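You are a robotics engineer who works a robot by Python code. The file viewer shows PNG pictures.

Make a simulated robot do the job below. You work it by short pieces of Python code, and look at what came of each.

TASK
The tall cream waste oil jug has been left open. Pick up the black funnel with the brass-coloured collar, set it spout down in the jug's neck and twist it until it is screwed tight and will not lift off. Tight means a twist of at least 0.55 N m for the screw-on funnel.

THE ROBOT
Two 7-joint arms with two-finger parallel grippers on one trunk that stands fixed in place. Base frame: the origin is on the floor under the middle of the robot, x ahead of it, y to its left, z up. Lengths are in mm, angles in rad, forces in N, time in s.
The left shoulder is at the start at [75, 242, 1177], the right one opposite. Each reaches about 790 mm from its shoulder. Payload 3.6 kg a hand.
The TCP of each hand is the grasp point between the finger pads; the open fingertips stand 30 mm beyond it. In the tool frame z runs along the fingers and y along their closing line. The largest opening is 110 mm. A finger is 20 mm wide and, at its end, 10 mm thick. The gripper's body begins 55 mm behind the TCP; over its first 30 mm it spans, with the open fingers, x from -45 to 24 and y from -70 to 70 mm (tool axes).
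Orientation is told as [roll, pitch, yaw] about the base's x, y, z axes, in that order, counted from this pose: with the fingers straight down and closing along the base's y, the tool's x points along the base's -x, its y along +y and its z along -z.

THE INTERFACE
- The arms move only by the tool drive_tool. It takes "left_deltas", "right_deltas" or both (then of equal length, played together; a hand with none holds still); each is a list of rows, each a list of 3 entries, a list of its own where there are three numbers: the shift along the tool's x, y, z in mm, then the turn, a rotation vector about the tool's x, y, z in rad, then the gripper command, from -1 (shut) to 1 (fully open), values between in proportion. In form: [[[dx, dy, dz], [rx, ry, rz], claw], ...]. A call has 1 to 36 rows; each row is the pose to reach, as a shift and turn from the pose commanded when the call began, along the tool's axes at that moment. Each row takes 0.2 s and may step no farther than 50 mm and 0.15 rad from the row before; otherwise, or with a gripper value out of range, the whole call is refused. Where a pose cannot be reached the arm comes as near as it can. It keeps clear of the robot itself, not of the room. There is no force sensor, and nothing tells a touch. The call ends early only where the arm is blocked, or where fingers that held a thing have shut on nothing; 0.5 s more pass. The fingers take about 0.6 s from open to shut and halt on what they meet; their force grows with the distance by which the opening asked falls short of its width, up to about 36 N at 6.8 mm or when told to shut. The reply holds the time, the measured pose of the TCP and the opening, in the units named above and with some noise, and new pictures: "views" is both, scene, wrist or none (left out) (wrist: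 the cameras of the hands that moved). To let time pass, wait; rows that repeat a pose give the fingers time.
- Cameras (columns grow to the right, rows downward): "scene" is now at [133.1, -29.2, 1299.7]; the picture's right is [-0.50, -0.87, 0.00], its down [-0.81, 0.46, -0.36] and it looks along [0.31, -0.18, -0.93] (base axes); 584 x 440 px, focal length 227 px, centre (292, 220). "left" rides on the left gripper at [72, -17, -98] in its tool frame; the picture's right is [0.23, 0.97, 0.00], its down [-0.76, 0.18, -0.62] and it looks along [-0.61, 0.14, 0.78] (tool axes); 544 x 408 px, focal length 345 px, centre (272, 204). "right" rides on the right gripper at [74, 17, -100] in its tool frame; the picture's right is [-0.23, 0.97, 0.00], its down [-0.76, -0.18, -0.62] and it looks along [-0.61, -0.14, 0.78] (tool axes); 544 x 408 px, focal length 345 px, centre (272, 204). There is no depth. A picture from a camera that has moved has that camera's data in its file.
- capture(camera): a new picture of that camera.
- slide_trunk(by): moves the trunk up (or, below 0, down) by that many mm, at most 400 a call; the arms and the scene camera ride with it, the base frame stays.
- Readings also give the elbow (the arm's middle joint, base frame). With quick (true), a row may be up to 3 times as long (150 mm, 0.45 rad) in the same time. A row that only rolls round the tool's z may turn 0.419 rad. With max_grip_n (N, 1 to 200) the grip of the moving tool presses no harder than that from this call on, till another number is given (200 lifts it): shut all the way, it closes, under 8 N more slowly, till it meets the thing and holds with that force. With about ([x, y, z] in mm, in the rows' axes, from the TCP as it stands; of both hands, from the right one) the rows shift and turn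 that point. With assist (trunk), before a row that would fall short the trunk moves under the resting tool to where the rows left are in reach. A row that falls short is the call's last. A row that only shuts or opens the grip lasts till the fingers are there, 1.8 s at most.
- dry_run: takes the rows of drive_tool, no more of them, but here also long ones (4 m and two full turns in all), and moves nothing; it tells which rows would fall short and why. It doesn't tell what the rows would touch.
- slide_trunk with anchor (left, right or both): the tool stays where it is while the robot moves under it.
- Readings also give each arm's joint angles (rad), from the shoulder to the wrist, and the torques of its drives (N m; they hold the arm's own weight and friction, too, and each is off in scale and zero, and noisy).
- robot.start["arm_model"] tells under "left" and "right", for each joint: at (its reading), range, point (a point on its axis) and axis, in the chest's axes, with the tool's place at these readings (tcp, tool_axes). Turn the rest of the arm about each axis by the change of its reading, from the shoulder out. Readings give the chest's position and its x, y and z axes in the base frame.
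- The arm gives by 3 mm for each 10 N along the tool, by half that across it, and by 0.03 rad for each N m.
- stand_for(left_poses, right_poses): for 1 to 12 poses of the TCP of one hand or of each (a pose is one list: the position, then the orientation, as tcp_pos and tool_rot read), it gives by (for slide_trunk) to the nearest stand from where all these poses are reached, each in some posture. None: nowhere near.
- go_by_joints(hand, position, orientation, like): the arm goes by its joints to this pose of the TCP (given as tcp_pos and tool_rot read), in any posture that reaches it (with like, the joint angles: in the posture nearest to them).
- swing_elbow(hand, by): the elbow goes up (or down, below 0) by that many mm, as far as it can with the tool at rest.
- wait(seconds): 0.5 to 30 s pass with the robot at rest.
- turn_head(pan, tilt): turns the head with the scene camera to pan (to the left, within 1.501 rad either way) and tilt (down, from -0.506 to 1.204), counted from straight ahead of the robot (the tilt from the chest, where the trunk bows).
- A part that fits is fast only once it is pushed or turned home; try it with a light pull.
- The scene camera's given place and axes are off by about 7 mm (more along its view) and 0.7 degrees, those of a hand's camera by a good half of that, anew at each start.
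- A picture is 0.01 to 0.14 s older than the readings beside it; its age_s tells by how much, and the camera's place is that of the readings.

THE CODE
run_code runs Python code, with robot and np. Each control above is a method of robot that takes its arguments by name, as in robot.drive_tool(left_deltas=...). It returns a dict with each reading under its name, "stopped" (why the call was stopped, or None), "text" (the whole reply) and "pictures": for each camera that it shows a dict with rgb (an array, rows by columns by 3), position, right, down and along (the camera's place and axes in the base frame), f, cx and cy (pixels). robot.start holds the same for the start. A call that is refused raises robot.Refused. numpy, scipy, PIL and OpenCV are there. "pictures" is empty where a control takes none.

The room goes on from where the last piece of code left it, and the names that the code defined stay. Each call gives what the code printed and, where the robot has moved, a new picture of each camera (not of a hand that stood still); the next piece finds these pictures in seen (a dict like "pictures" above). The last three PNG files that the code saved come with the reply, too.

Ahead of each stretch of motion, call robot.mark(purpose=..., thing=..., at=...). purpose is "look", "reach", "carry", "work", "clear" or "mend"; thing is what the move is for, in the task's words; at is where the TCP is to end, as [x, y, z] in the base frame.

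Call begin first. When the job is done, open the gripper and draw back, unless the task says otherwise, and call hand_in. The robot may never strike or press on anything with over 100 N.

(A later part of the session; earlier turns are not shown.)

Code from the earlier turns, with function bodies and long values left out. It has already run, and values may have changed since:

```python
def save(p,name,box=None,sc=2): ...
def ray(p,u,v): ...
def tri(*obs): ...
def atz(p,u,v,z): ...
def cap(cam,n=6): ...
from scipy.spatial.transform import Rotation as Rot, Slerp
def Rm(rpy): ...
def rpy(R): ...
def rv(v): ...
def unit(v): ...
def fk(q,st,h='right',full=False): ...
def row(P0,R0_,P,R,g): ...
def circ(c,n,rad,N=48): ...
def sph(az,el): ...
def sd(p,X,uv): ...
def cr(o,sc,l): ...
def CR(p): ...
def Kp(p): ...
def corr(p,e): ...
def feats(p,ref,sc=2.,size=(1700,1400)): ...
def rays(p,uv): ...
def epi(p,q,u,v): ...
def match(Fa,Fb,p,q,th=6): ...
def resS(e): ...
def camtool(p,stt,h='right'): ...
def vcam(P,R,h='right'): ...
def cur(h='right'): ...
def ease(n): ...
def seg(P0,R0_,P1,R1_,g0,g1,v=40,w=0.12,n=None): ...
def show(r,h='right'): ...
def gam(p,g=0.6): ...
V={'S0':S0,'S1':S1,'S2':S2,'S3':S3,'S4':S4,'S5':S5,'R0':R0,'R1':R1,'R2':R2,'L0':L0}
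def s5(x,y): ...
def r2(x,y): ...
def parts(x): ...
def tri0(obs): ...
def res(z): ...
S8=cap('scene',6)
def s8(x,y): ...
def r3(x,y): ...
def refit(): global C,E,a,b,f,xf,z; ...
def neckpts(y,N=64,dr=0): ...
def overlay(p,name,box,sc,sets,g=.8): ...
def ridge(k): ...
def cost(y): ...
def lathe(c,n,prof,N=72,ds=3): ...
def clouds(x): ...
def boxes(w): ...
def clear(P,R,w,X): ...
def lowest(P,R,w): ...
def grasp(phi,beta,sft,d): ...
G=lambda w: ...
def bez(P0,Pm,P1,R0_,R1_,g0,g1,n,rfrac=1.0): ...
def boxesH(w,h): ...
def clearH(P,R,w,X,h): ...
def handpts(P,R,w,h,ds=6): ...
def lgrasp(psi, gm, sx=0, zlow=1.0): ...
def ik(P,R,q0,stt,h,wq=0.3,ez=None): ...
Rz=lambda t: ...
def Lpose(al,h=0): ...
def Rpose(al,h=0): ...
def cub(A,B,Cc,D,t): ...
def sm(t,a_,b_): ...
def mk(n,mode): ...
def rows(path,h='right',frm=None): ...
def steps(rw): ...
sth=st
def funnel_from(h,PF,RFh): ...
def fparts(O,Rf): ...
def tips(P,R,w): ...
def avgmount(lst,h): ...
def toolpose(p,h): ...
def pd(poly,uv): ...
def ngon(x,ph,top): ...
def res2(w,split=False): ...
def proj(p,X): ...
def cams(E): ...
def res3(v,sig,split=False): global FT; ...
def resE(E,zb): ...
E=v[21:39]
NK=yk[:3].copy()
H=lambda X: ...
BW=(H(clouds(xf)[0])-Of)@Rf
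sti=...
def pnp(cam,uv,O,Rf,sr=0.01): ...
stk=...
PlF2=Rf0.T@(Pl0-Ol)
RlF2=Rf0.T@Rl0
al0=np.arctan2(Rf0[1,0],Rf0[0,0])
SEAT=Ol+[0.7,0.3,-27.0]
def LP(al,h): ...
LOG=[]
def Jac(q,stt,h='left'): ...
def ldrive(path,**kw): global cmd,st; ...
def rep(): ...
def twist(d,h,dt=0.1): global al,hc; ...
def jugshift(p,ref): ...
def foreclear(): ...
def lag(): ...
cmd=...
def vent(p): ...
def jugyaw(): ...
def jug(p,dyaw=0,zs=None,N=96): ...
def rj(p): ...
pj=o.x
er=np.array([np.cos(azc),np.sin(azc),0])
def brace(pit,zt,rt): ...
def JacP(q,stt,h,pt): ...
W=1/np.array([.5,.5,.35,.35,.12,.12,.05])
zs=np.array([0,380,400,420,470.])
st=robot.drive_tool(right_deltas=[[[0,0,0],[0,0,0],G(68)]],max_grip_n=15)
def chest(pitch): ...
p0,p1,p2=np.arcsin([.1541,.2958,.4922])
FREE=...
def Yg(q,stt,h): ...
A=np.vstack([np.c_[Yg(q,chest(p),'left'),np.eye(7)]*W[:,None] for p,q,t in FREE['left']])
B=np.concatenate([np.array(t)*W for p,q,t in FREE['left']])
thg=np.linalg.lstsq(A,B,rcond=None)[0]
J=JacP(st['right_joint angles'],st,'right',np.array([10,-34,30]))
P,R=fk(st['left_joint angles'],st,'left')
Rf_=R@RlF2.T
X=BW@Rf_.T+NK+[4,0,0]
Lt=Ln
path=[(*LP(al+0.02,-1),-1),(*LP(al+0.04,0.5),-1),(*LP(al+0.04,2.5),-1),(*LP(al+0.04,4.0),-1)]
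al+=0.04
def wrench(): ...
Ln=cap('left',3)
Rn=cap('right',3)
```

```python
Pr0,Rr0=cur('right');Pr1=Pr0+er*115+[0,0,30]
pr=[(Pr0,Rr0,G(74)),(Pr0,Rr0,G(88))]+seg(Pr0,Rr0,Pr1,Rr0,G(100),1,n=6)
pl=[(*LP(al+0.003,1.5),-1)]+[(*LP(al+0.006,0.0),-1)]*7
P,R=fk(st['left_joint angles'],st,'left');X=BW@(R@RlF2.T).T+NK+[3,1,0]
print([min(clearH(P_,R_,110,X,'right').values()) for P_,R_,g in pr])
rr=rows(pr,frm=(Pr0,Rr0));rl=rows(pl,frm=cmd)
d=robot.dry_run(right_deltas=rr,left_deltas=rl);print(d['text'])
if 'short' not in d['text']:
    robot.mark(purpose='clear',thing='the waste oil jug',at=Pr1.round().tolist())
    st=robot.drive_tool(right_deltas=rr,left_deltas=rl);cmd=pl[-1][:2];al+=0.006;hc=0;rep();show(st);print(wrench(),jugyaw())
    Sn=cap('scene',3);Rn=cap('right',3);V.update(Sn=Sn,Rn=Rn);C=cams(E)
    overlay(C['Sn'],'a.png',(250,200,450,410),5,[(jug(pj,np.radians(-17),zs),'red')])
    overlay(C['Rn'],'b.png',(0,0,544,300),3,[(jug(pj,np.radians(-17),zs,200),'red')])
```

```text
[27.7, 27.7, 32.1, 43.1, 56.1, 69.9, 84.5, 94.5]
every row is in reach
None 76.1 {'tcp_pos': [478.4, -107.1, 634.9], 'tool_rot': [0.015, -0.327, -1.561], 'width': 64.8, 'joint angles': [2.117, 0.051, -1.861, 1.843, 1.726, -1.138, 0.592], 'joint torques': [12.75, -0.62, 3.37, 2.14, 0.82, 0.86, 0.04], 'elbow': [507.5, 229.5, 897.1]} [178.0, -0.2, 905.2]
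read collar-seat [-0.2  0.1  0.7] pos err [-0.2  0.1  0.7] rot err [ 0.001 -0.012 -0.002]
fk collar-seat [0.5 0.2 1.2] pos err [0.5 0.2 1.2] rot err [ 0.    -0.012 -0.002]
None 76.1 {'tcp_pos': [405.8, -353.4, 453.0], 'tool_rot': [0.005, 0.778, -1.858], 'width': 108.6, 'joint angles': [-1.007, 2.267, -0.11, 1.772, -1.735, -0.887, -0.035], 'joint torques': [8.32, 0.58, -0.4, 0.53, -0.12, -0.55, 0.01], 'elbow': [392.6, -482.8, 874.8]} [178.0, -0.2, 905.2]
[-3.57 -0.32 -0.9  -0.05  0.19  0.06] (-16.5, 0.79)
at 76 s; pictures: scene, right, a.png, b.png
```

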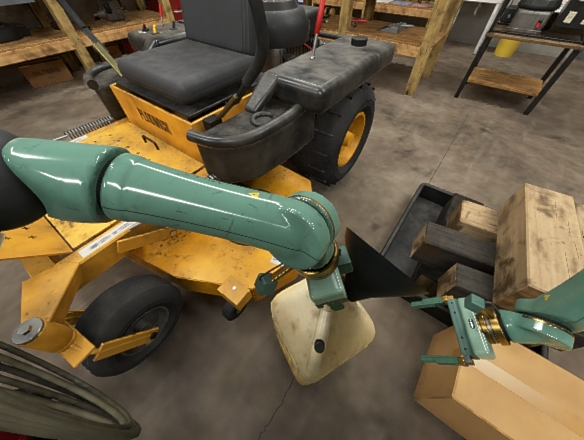

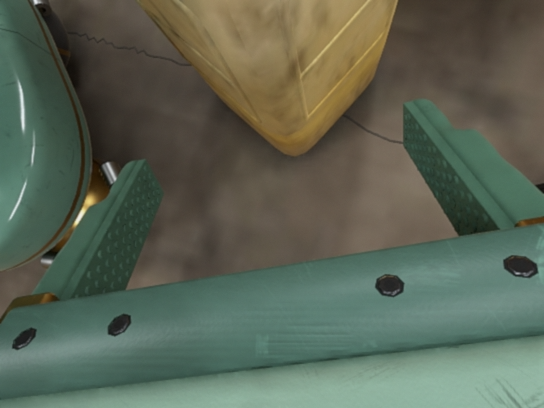

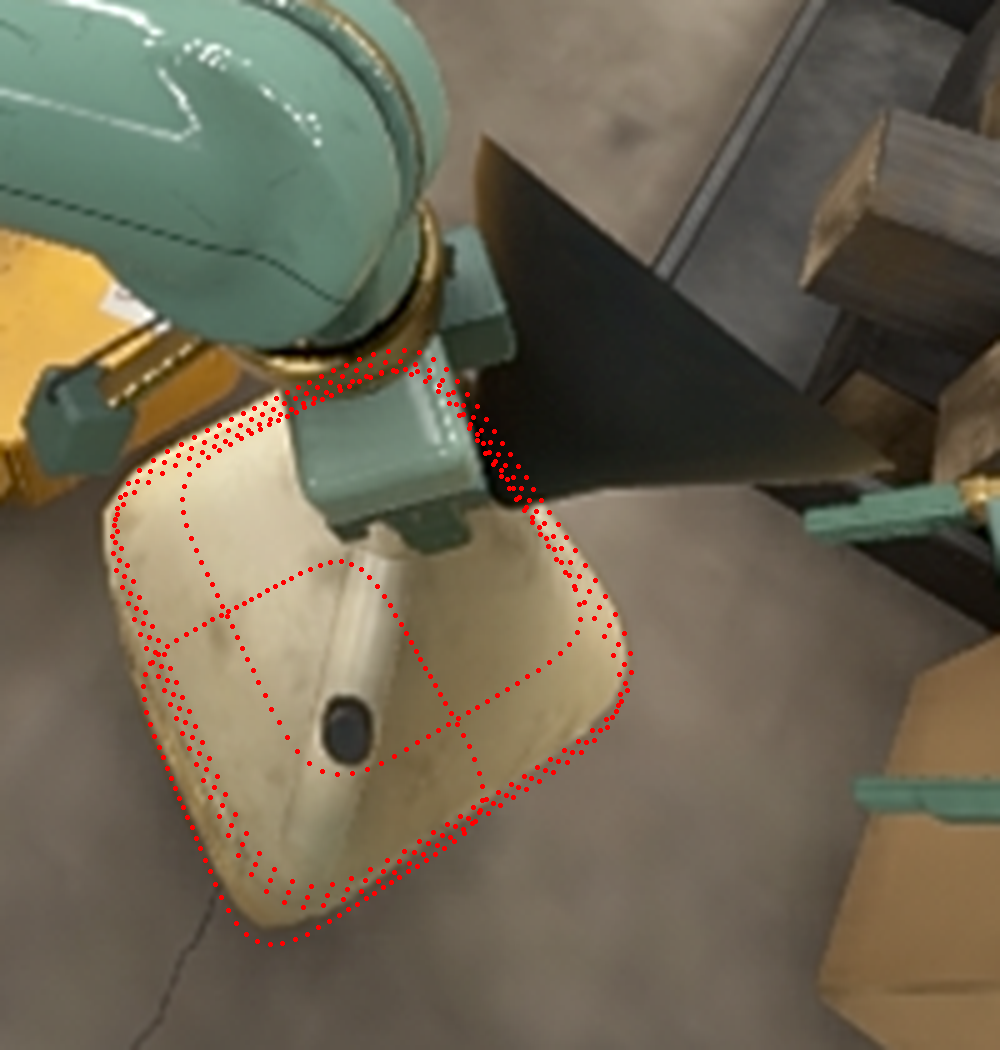

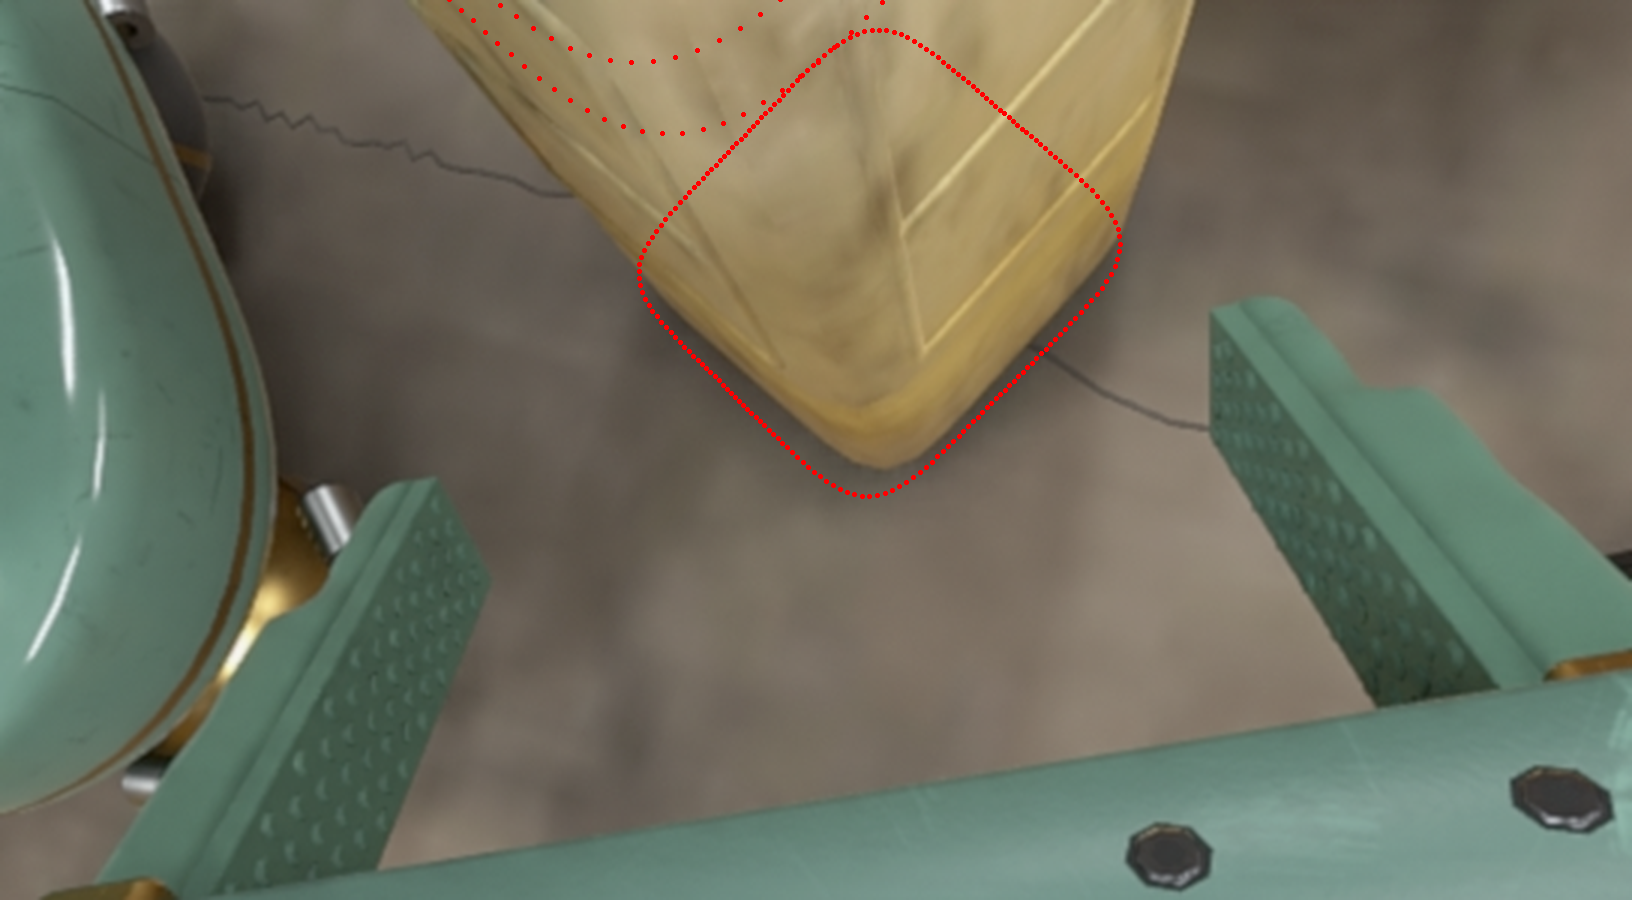

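```python
Pu,Ru=LP(al,0.0);Pu=Pu+[8.5,0.5,0]
Pe=Pu-Ru[:,2]*150+[10,40,0]
path=seg(*cmd,Pu,Ru,-1,-1,n=3)+[(Pu,Ru,G(86))]+bez(Pu,Pu-Ru[:,2]*90,Pe,Ru,Ru,G(86),1,7)
X=BW@Rz(al).T+SEAT+[8,0,0];print([min(clearH(P_,R_,max(66,(g+1)*55),X,'left').values()) for P_,R_,g in path[2:]])
rl=rows(path,frm=cmd);d=robot.dry_run(left_deltas=rl);print(d['text'],steps(rl))
if 'short' not in d['text']:
    robot.mark(purpose='clear',thing='the black funnel, screwed tight',at=Pe.round().tolist())
    st=robot.drive_tool(left_deltas=rl);show(st,'left');print(jugyaw())
    Sn=cap('scene',3);Ln=cap('left',3);V.update(Sn=Sn,Ln=Ln);C=cams(E)
    save(gam(Sn,.8),'a.png',(230,180,470,410),5);save(gam(Ln,.7),'b.png',(100,0,440,260),4)
```

```text
[8.6, 10.6, 16.9, 32.0, 46.0, 62.9, 81.9, 100.0, 113.0]
every row is in reach (np.float64(31.0), np.float64(0.0))
None 78.9 {'tcp_pos': [494.4, -17.8, 775.6], 'tool_rot': [0.005, -0.337, -1.551], 'width': 107.8, 'joint angles': [2.389, 0.389, -1.681, 2.053, 2.159, -1.312, 0.461], 'joint torques': [13.46, 0.73, 3.17, -1.35, 0.09, 0.12, -0.05], 'elbow': [480.0, 333.5, 982.2]} [178.0, -0.3, 905.2]
(-20.4, 0.78)
at 79 s; pictures: scene, left, a.png, b.png
```

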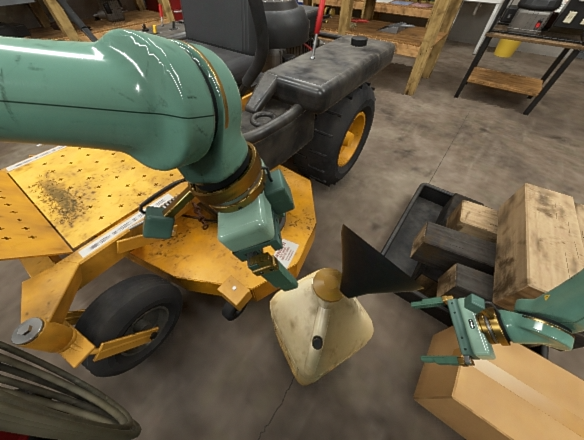

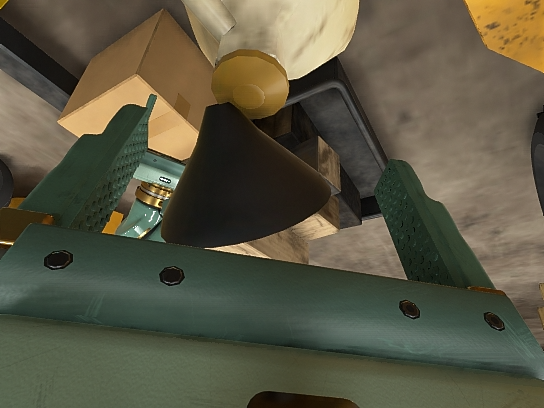

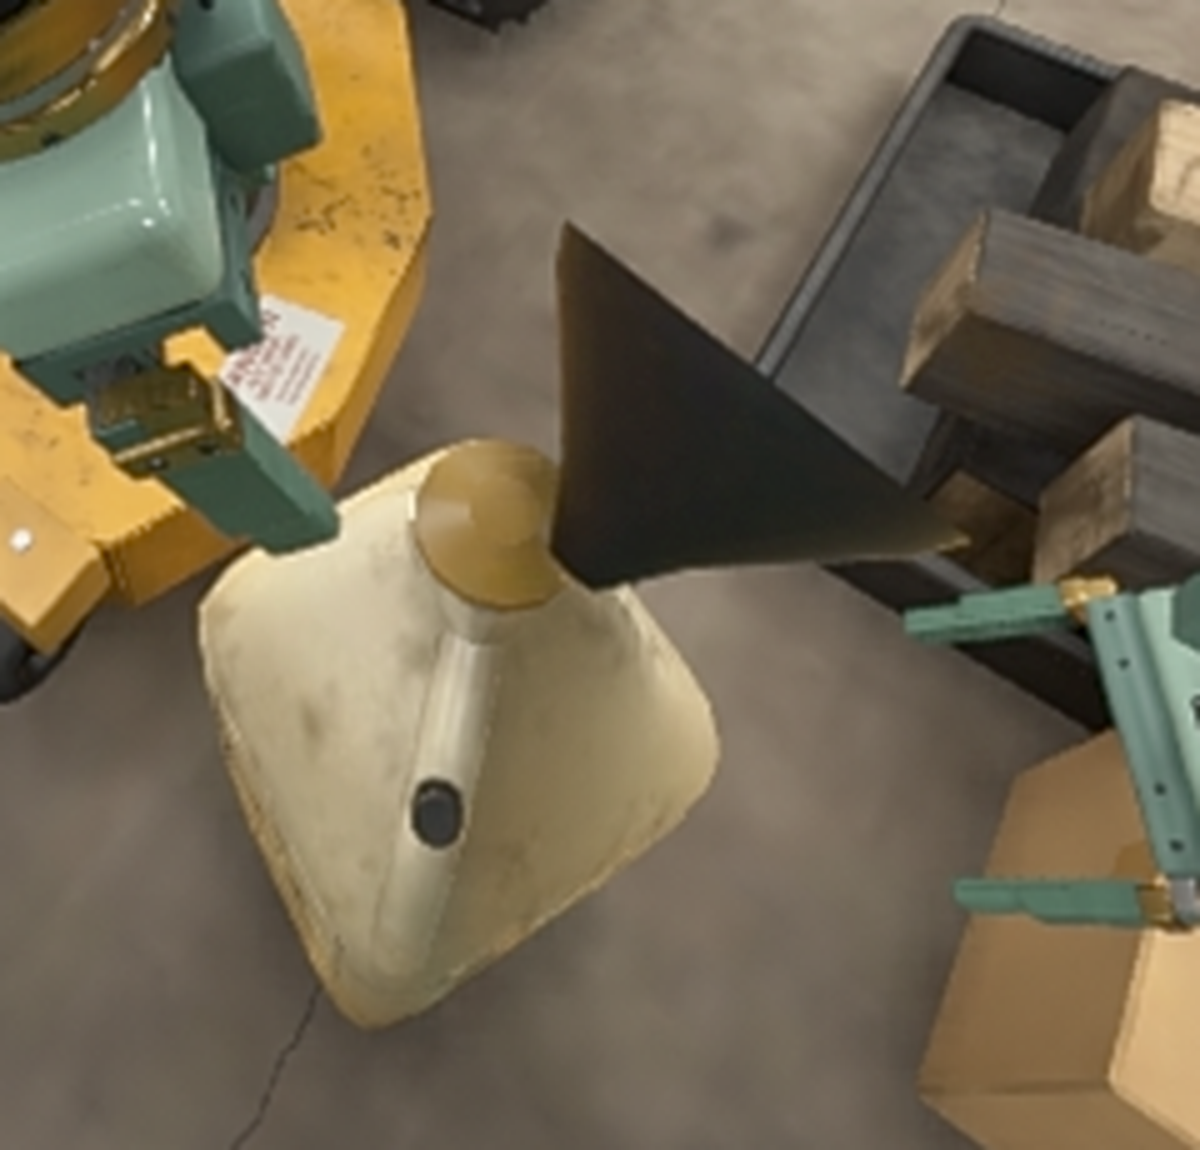

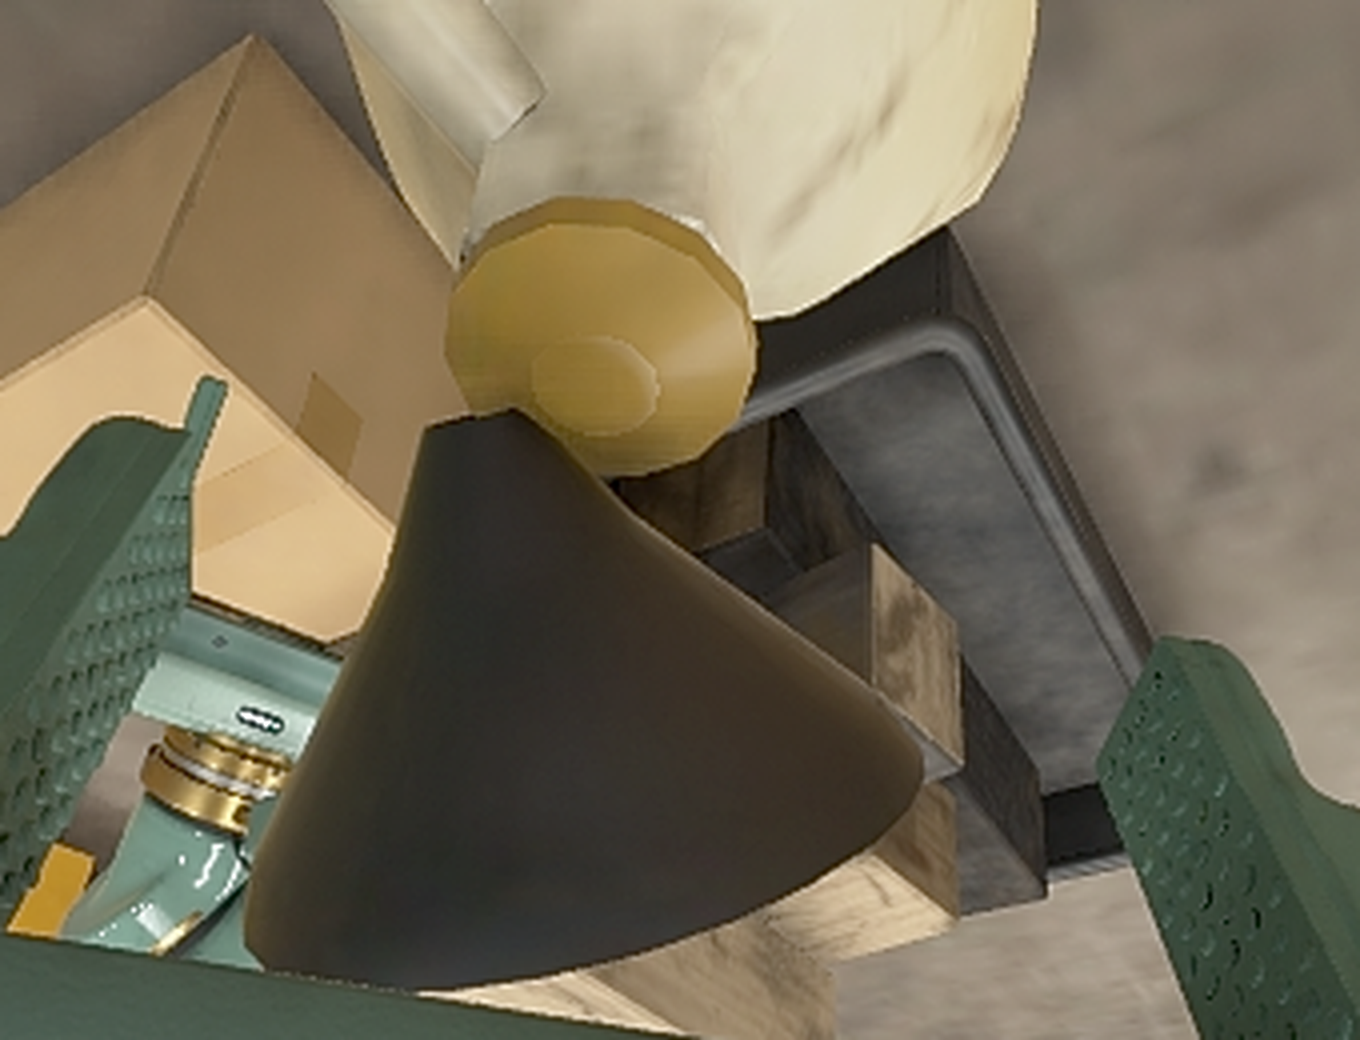

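```python
uvF=cr((100,0),4,[(560,223),(633,226),(698,255),(744,305),(757,368),(447,342),(460,290),(500,246),(730,425),(680,465)])
O_,Rf_,t_,rms=pnp(C['Ln'],uvF,SEAT+[8,3,0],Rz(al),0.005)
ang=np.degrees(al0-np.arctan2(Rf_[1,0],Rf_[0,0]))%360
cc=atz(C['Sn'],230+496/5,180+522/5,608);vv=atz(C['Sn'],230+438/5,180+813/5,532)
jy=np.degrees(np.arctan2(vv[1]-cc[1],vv[0]-cc[0]))%360-172.3
print('collar shift',O_-SEAT,rms,cc-NK,'funnel turned',ang,'jug yaw',jy,'relative',ang+jy)
S_=cap('scene',2);print('still?',np.abs(S_['rgb'].astype(int)-Sn['rgb'])[220:390,265:430].mean())
save(np.dstack([S8['rgb'][...,0],S_['rgb'][...,0],S_['rgb'][...,0]]),'a.png',None,2)
```

```text
collar shift [ 7.019  0.471 -6.677] 2.4649465737657574 [7.966 5.251 6.494] funnel turned 286.09766840878785 jug yaw -14.714679711654838 relative 271.382988697133
still? 0.582566844919786
at 79 s; pictures: a.png
```

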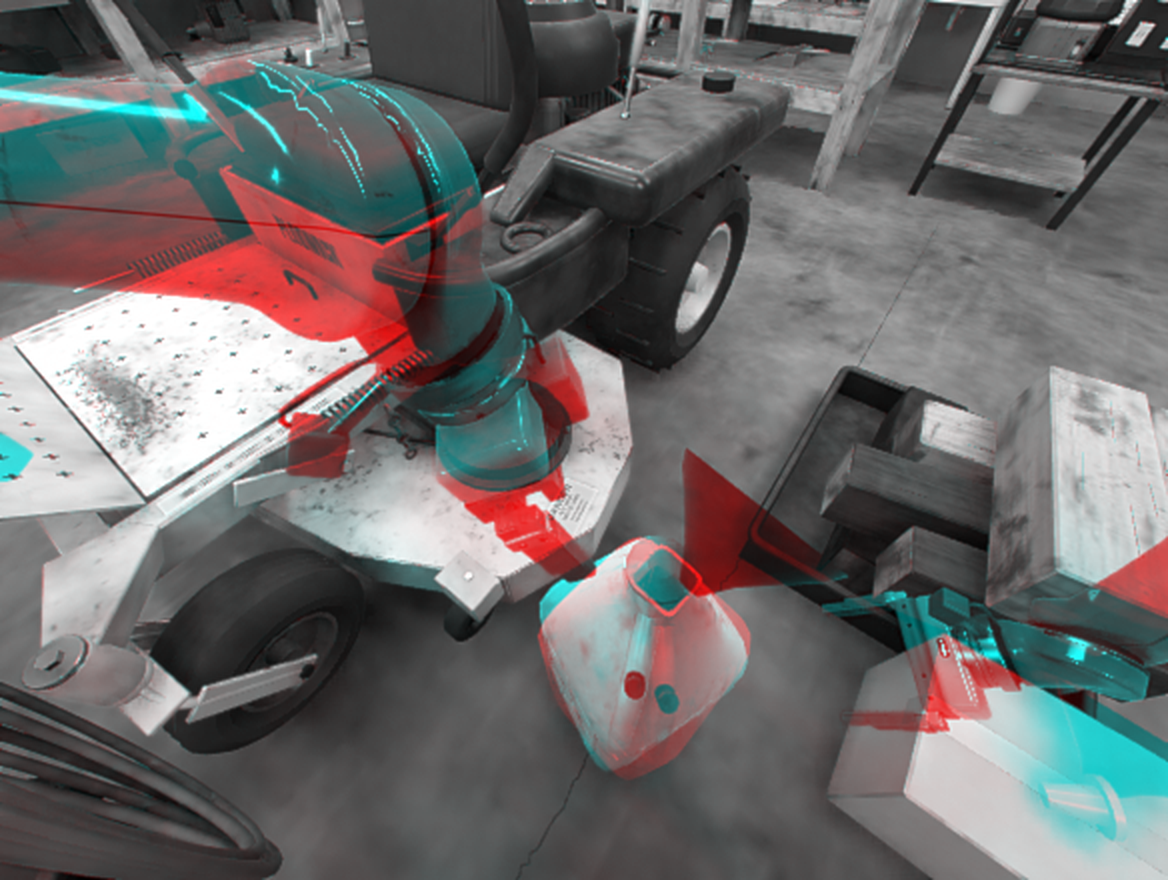

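Request:
hand_in()

```text
Handed in.
```

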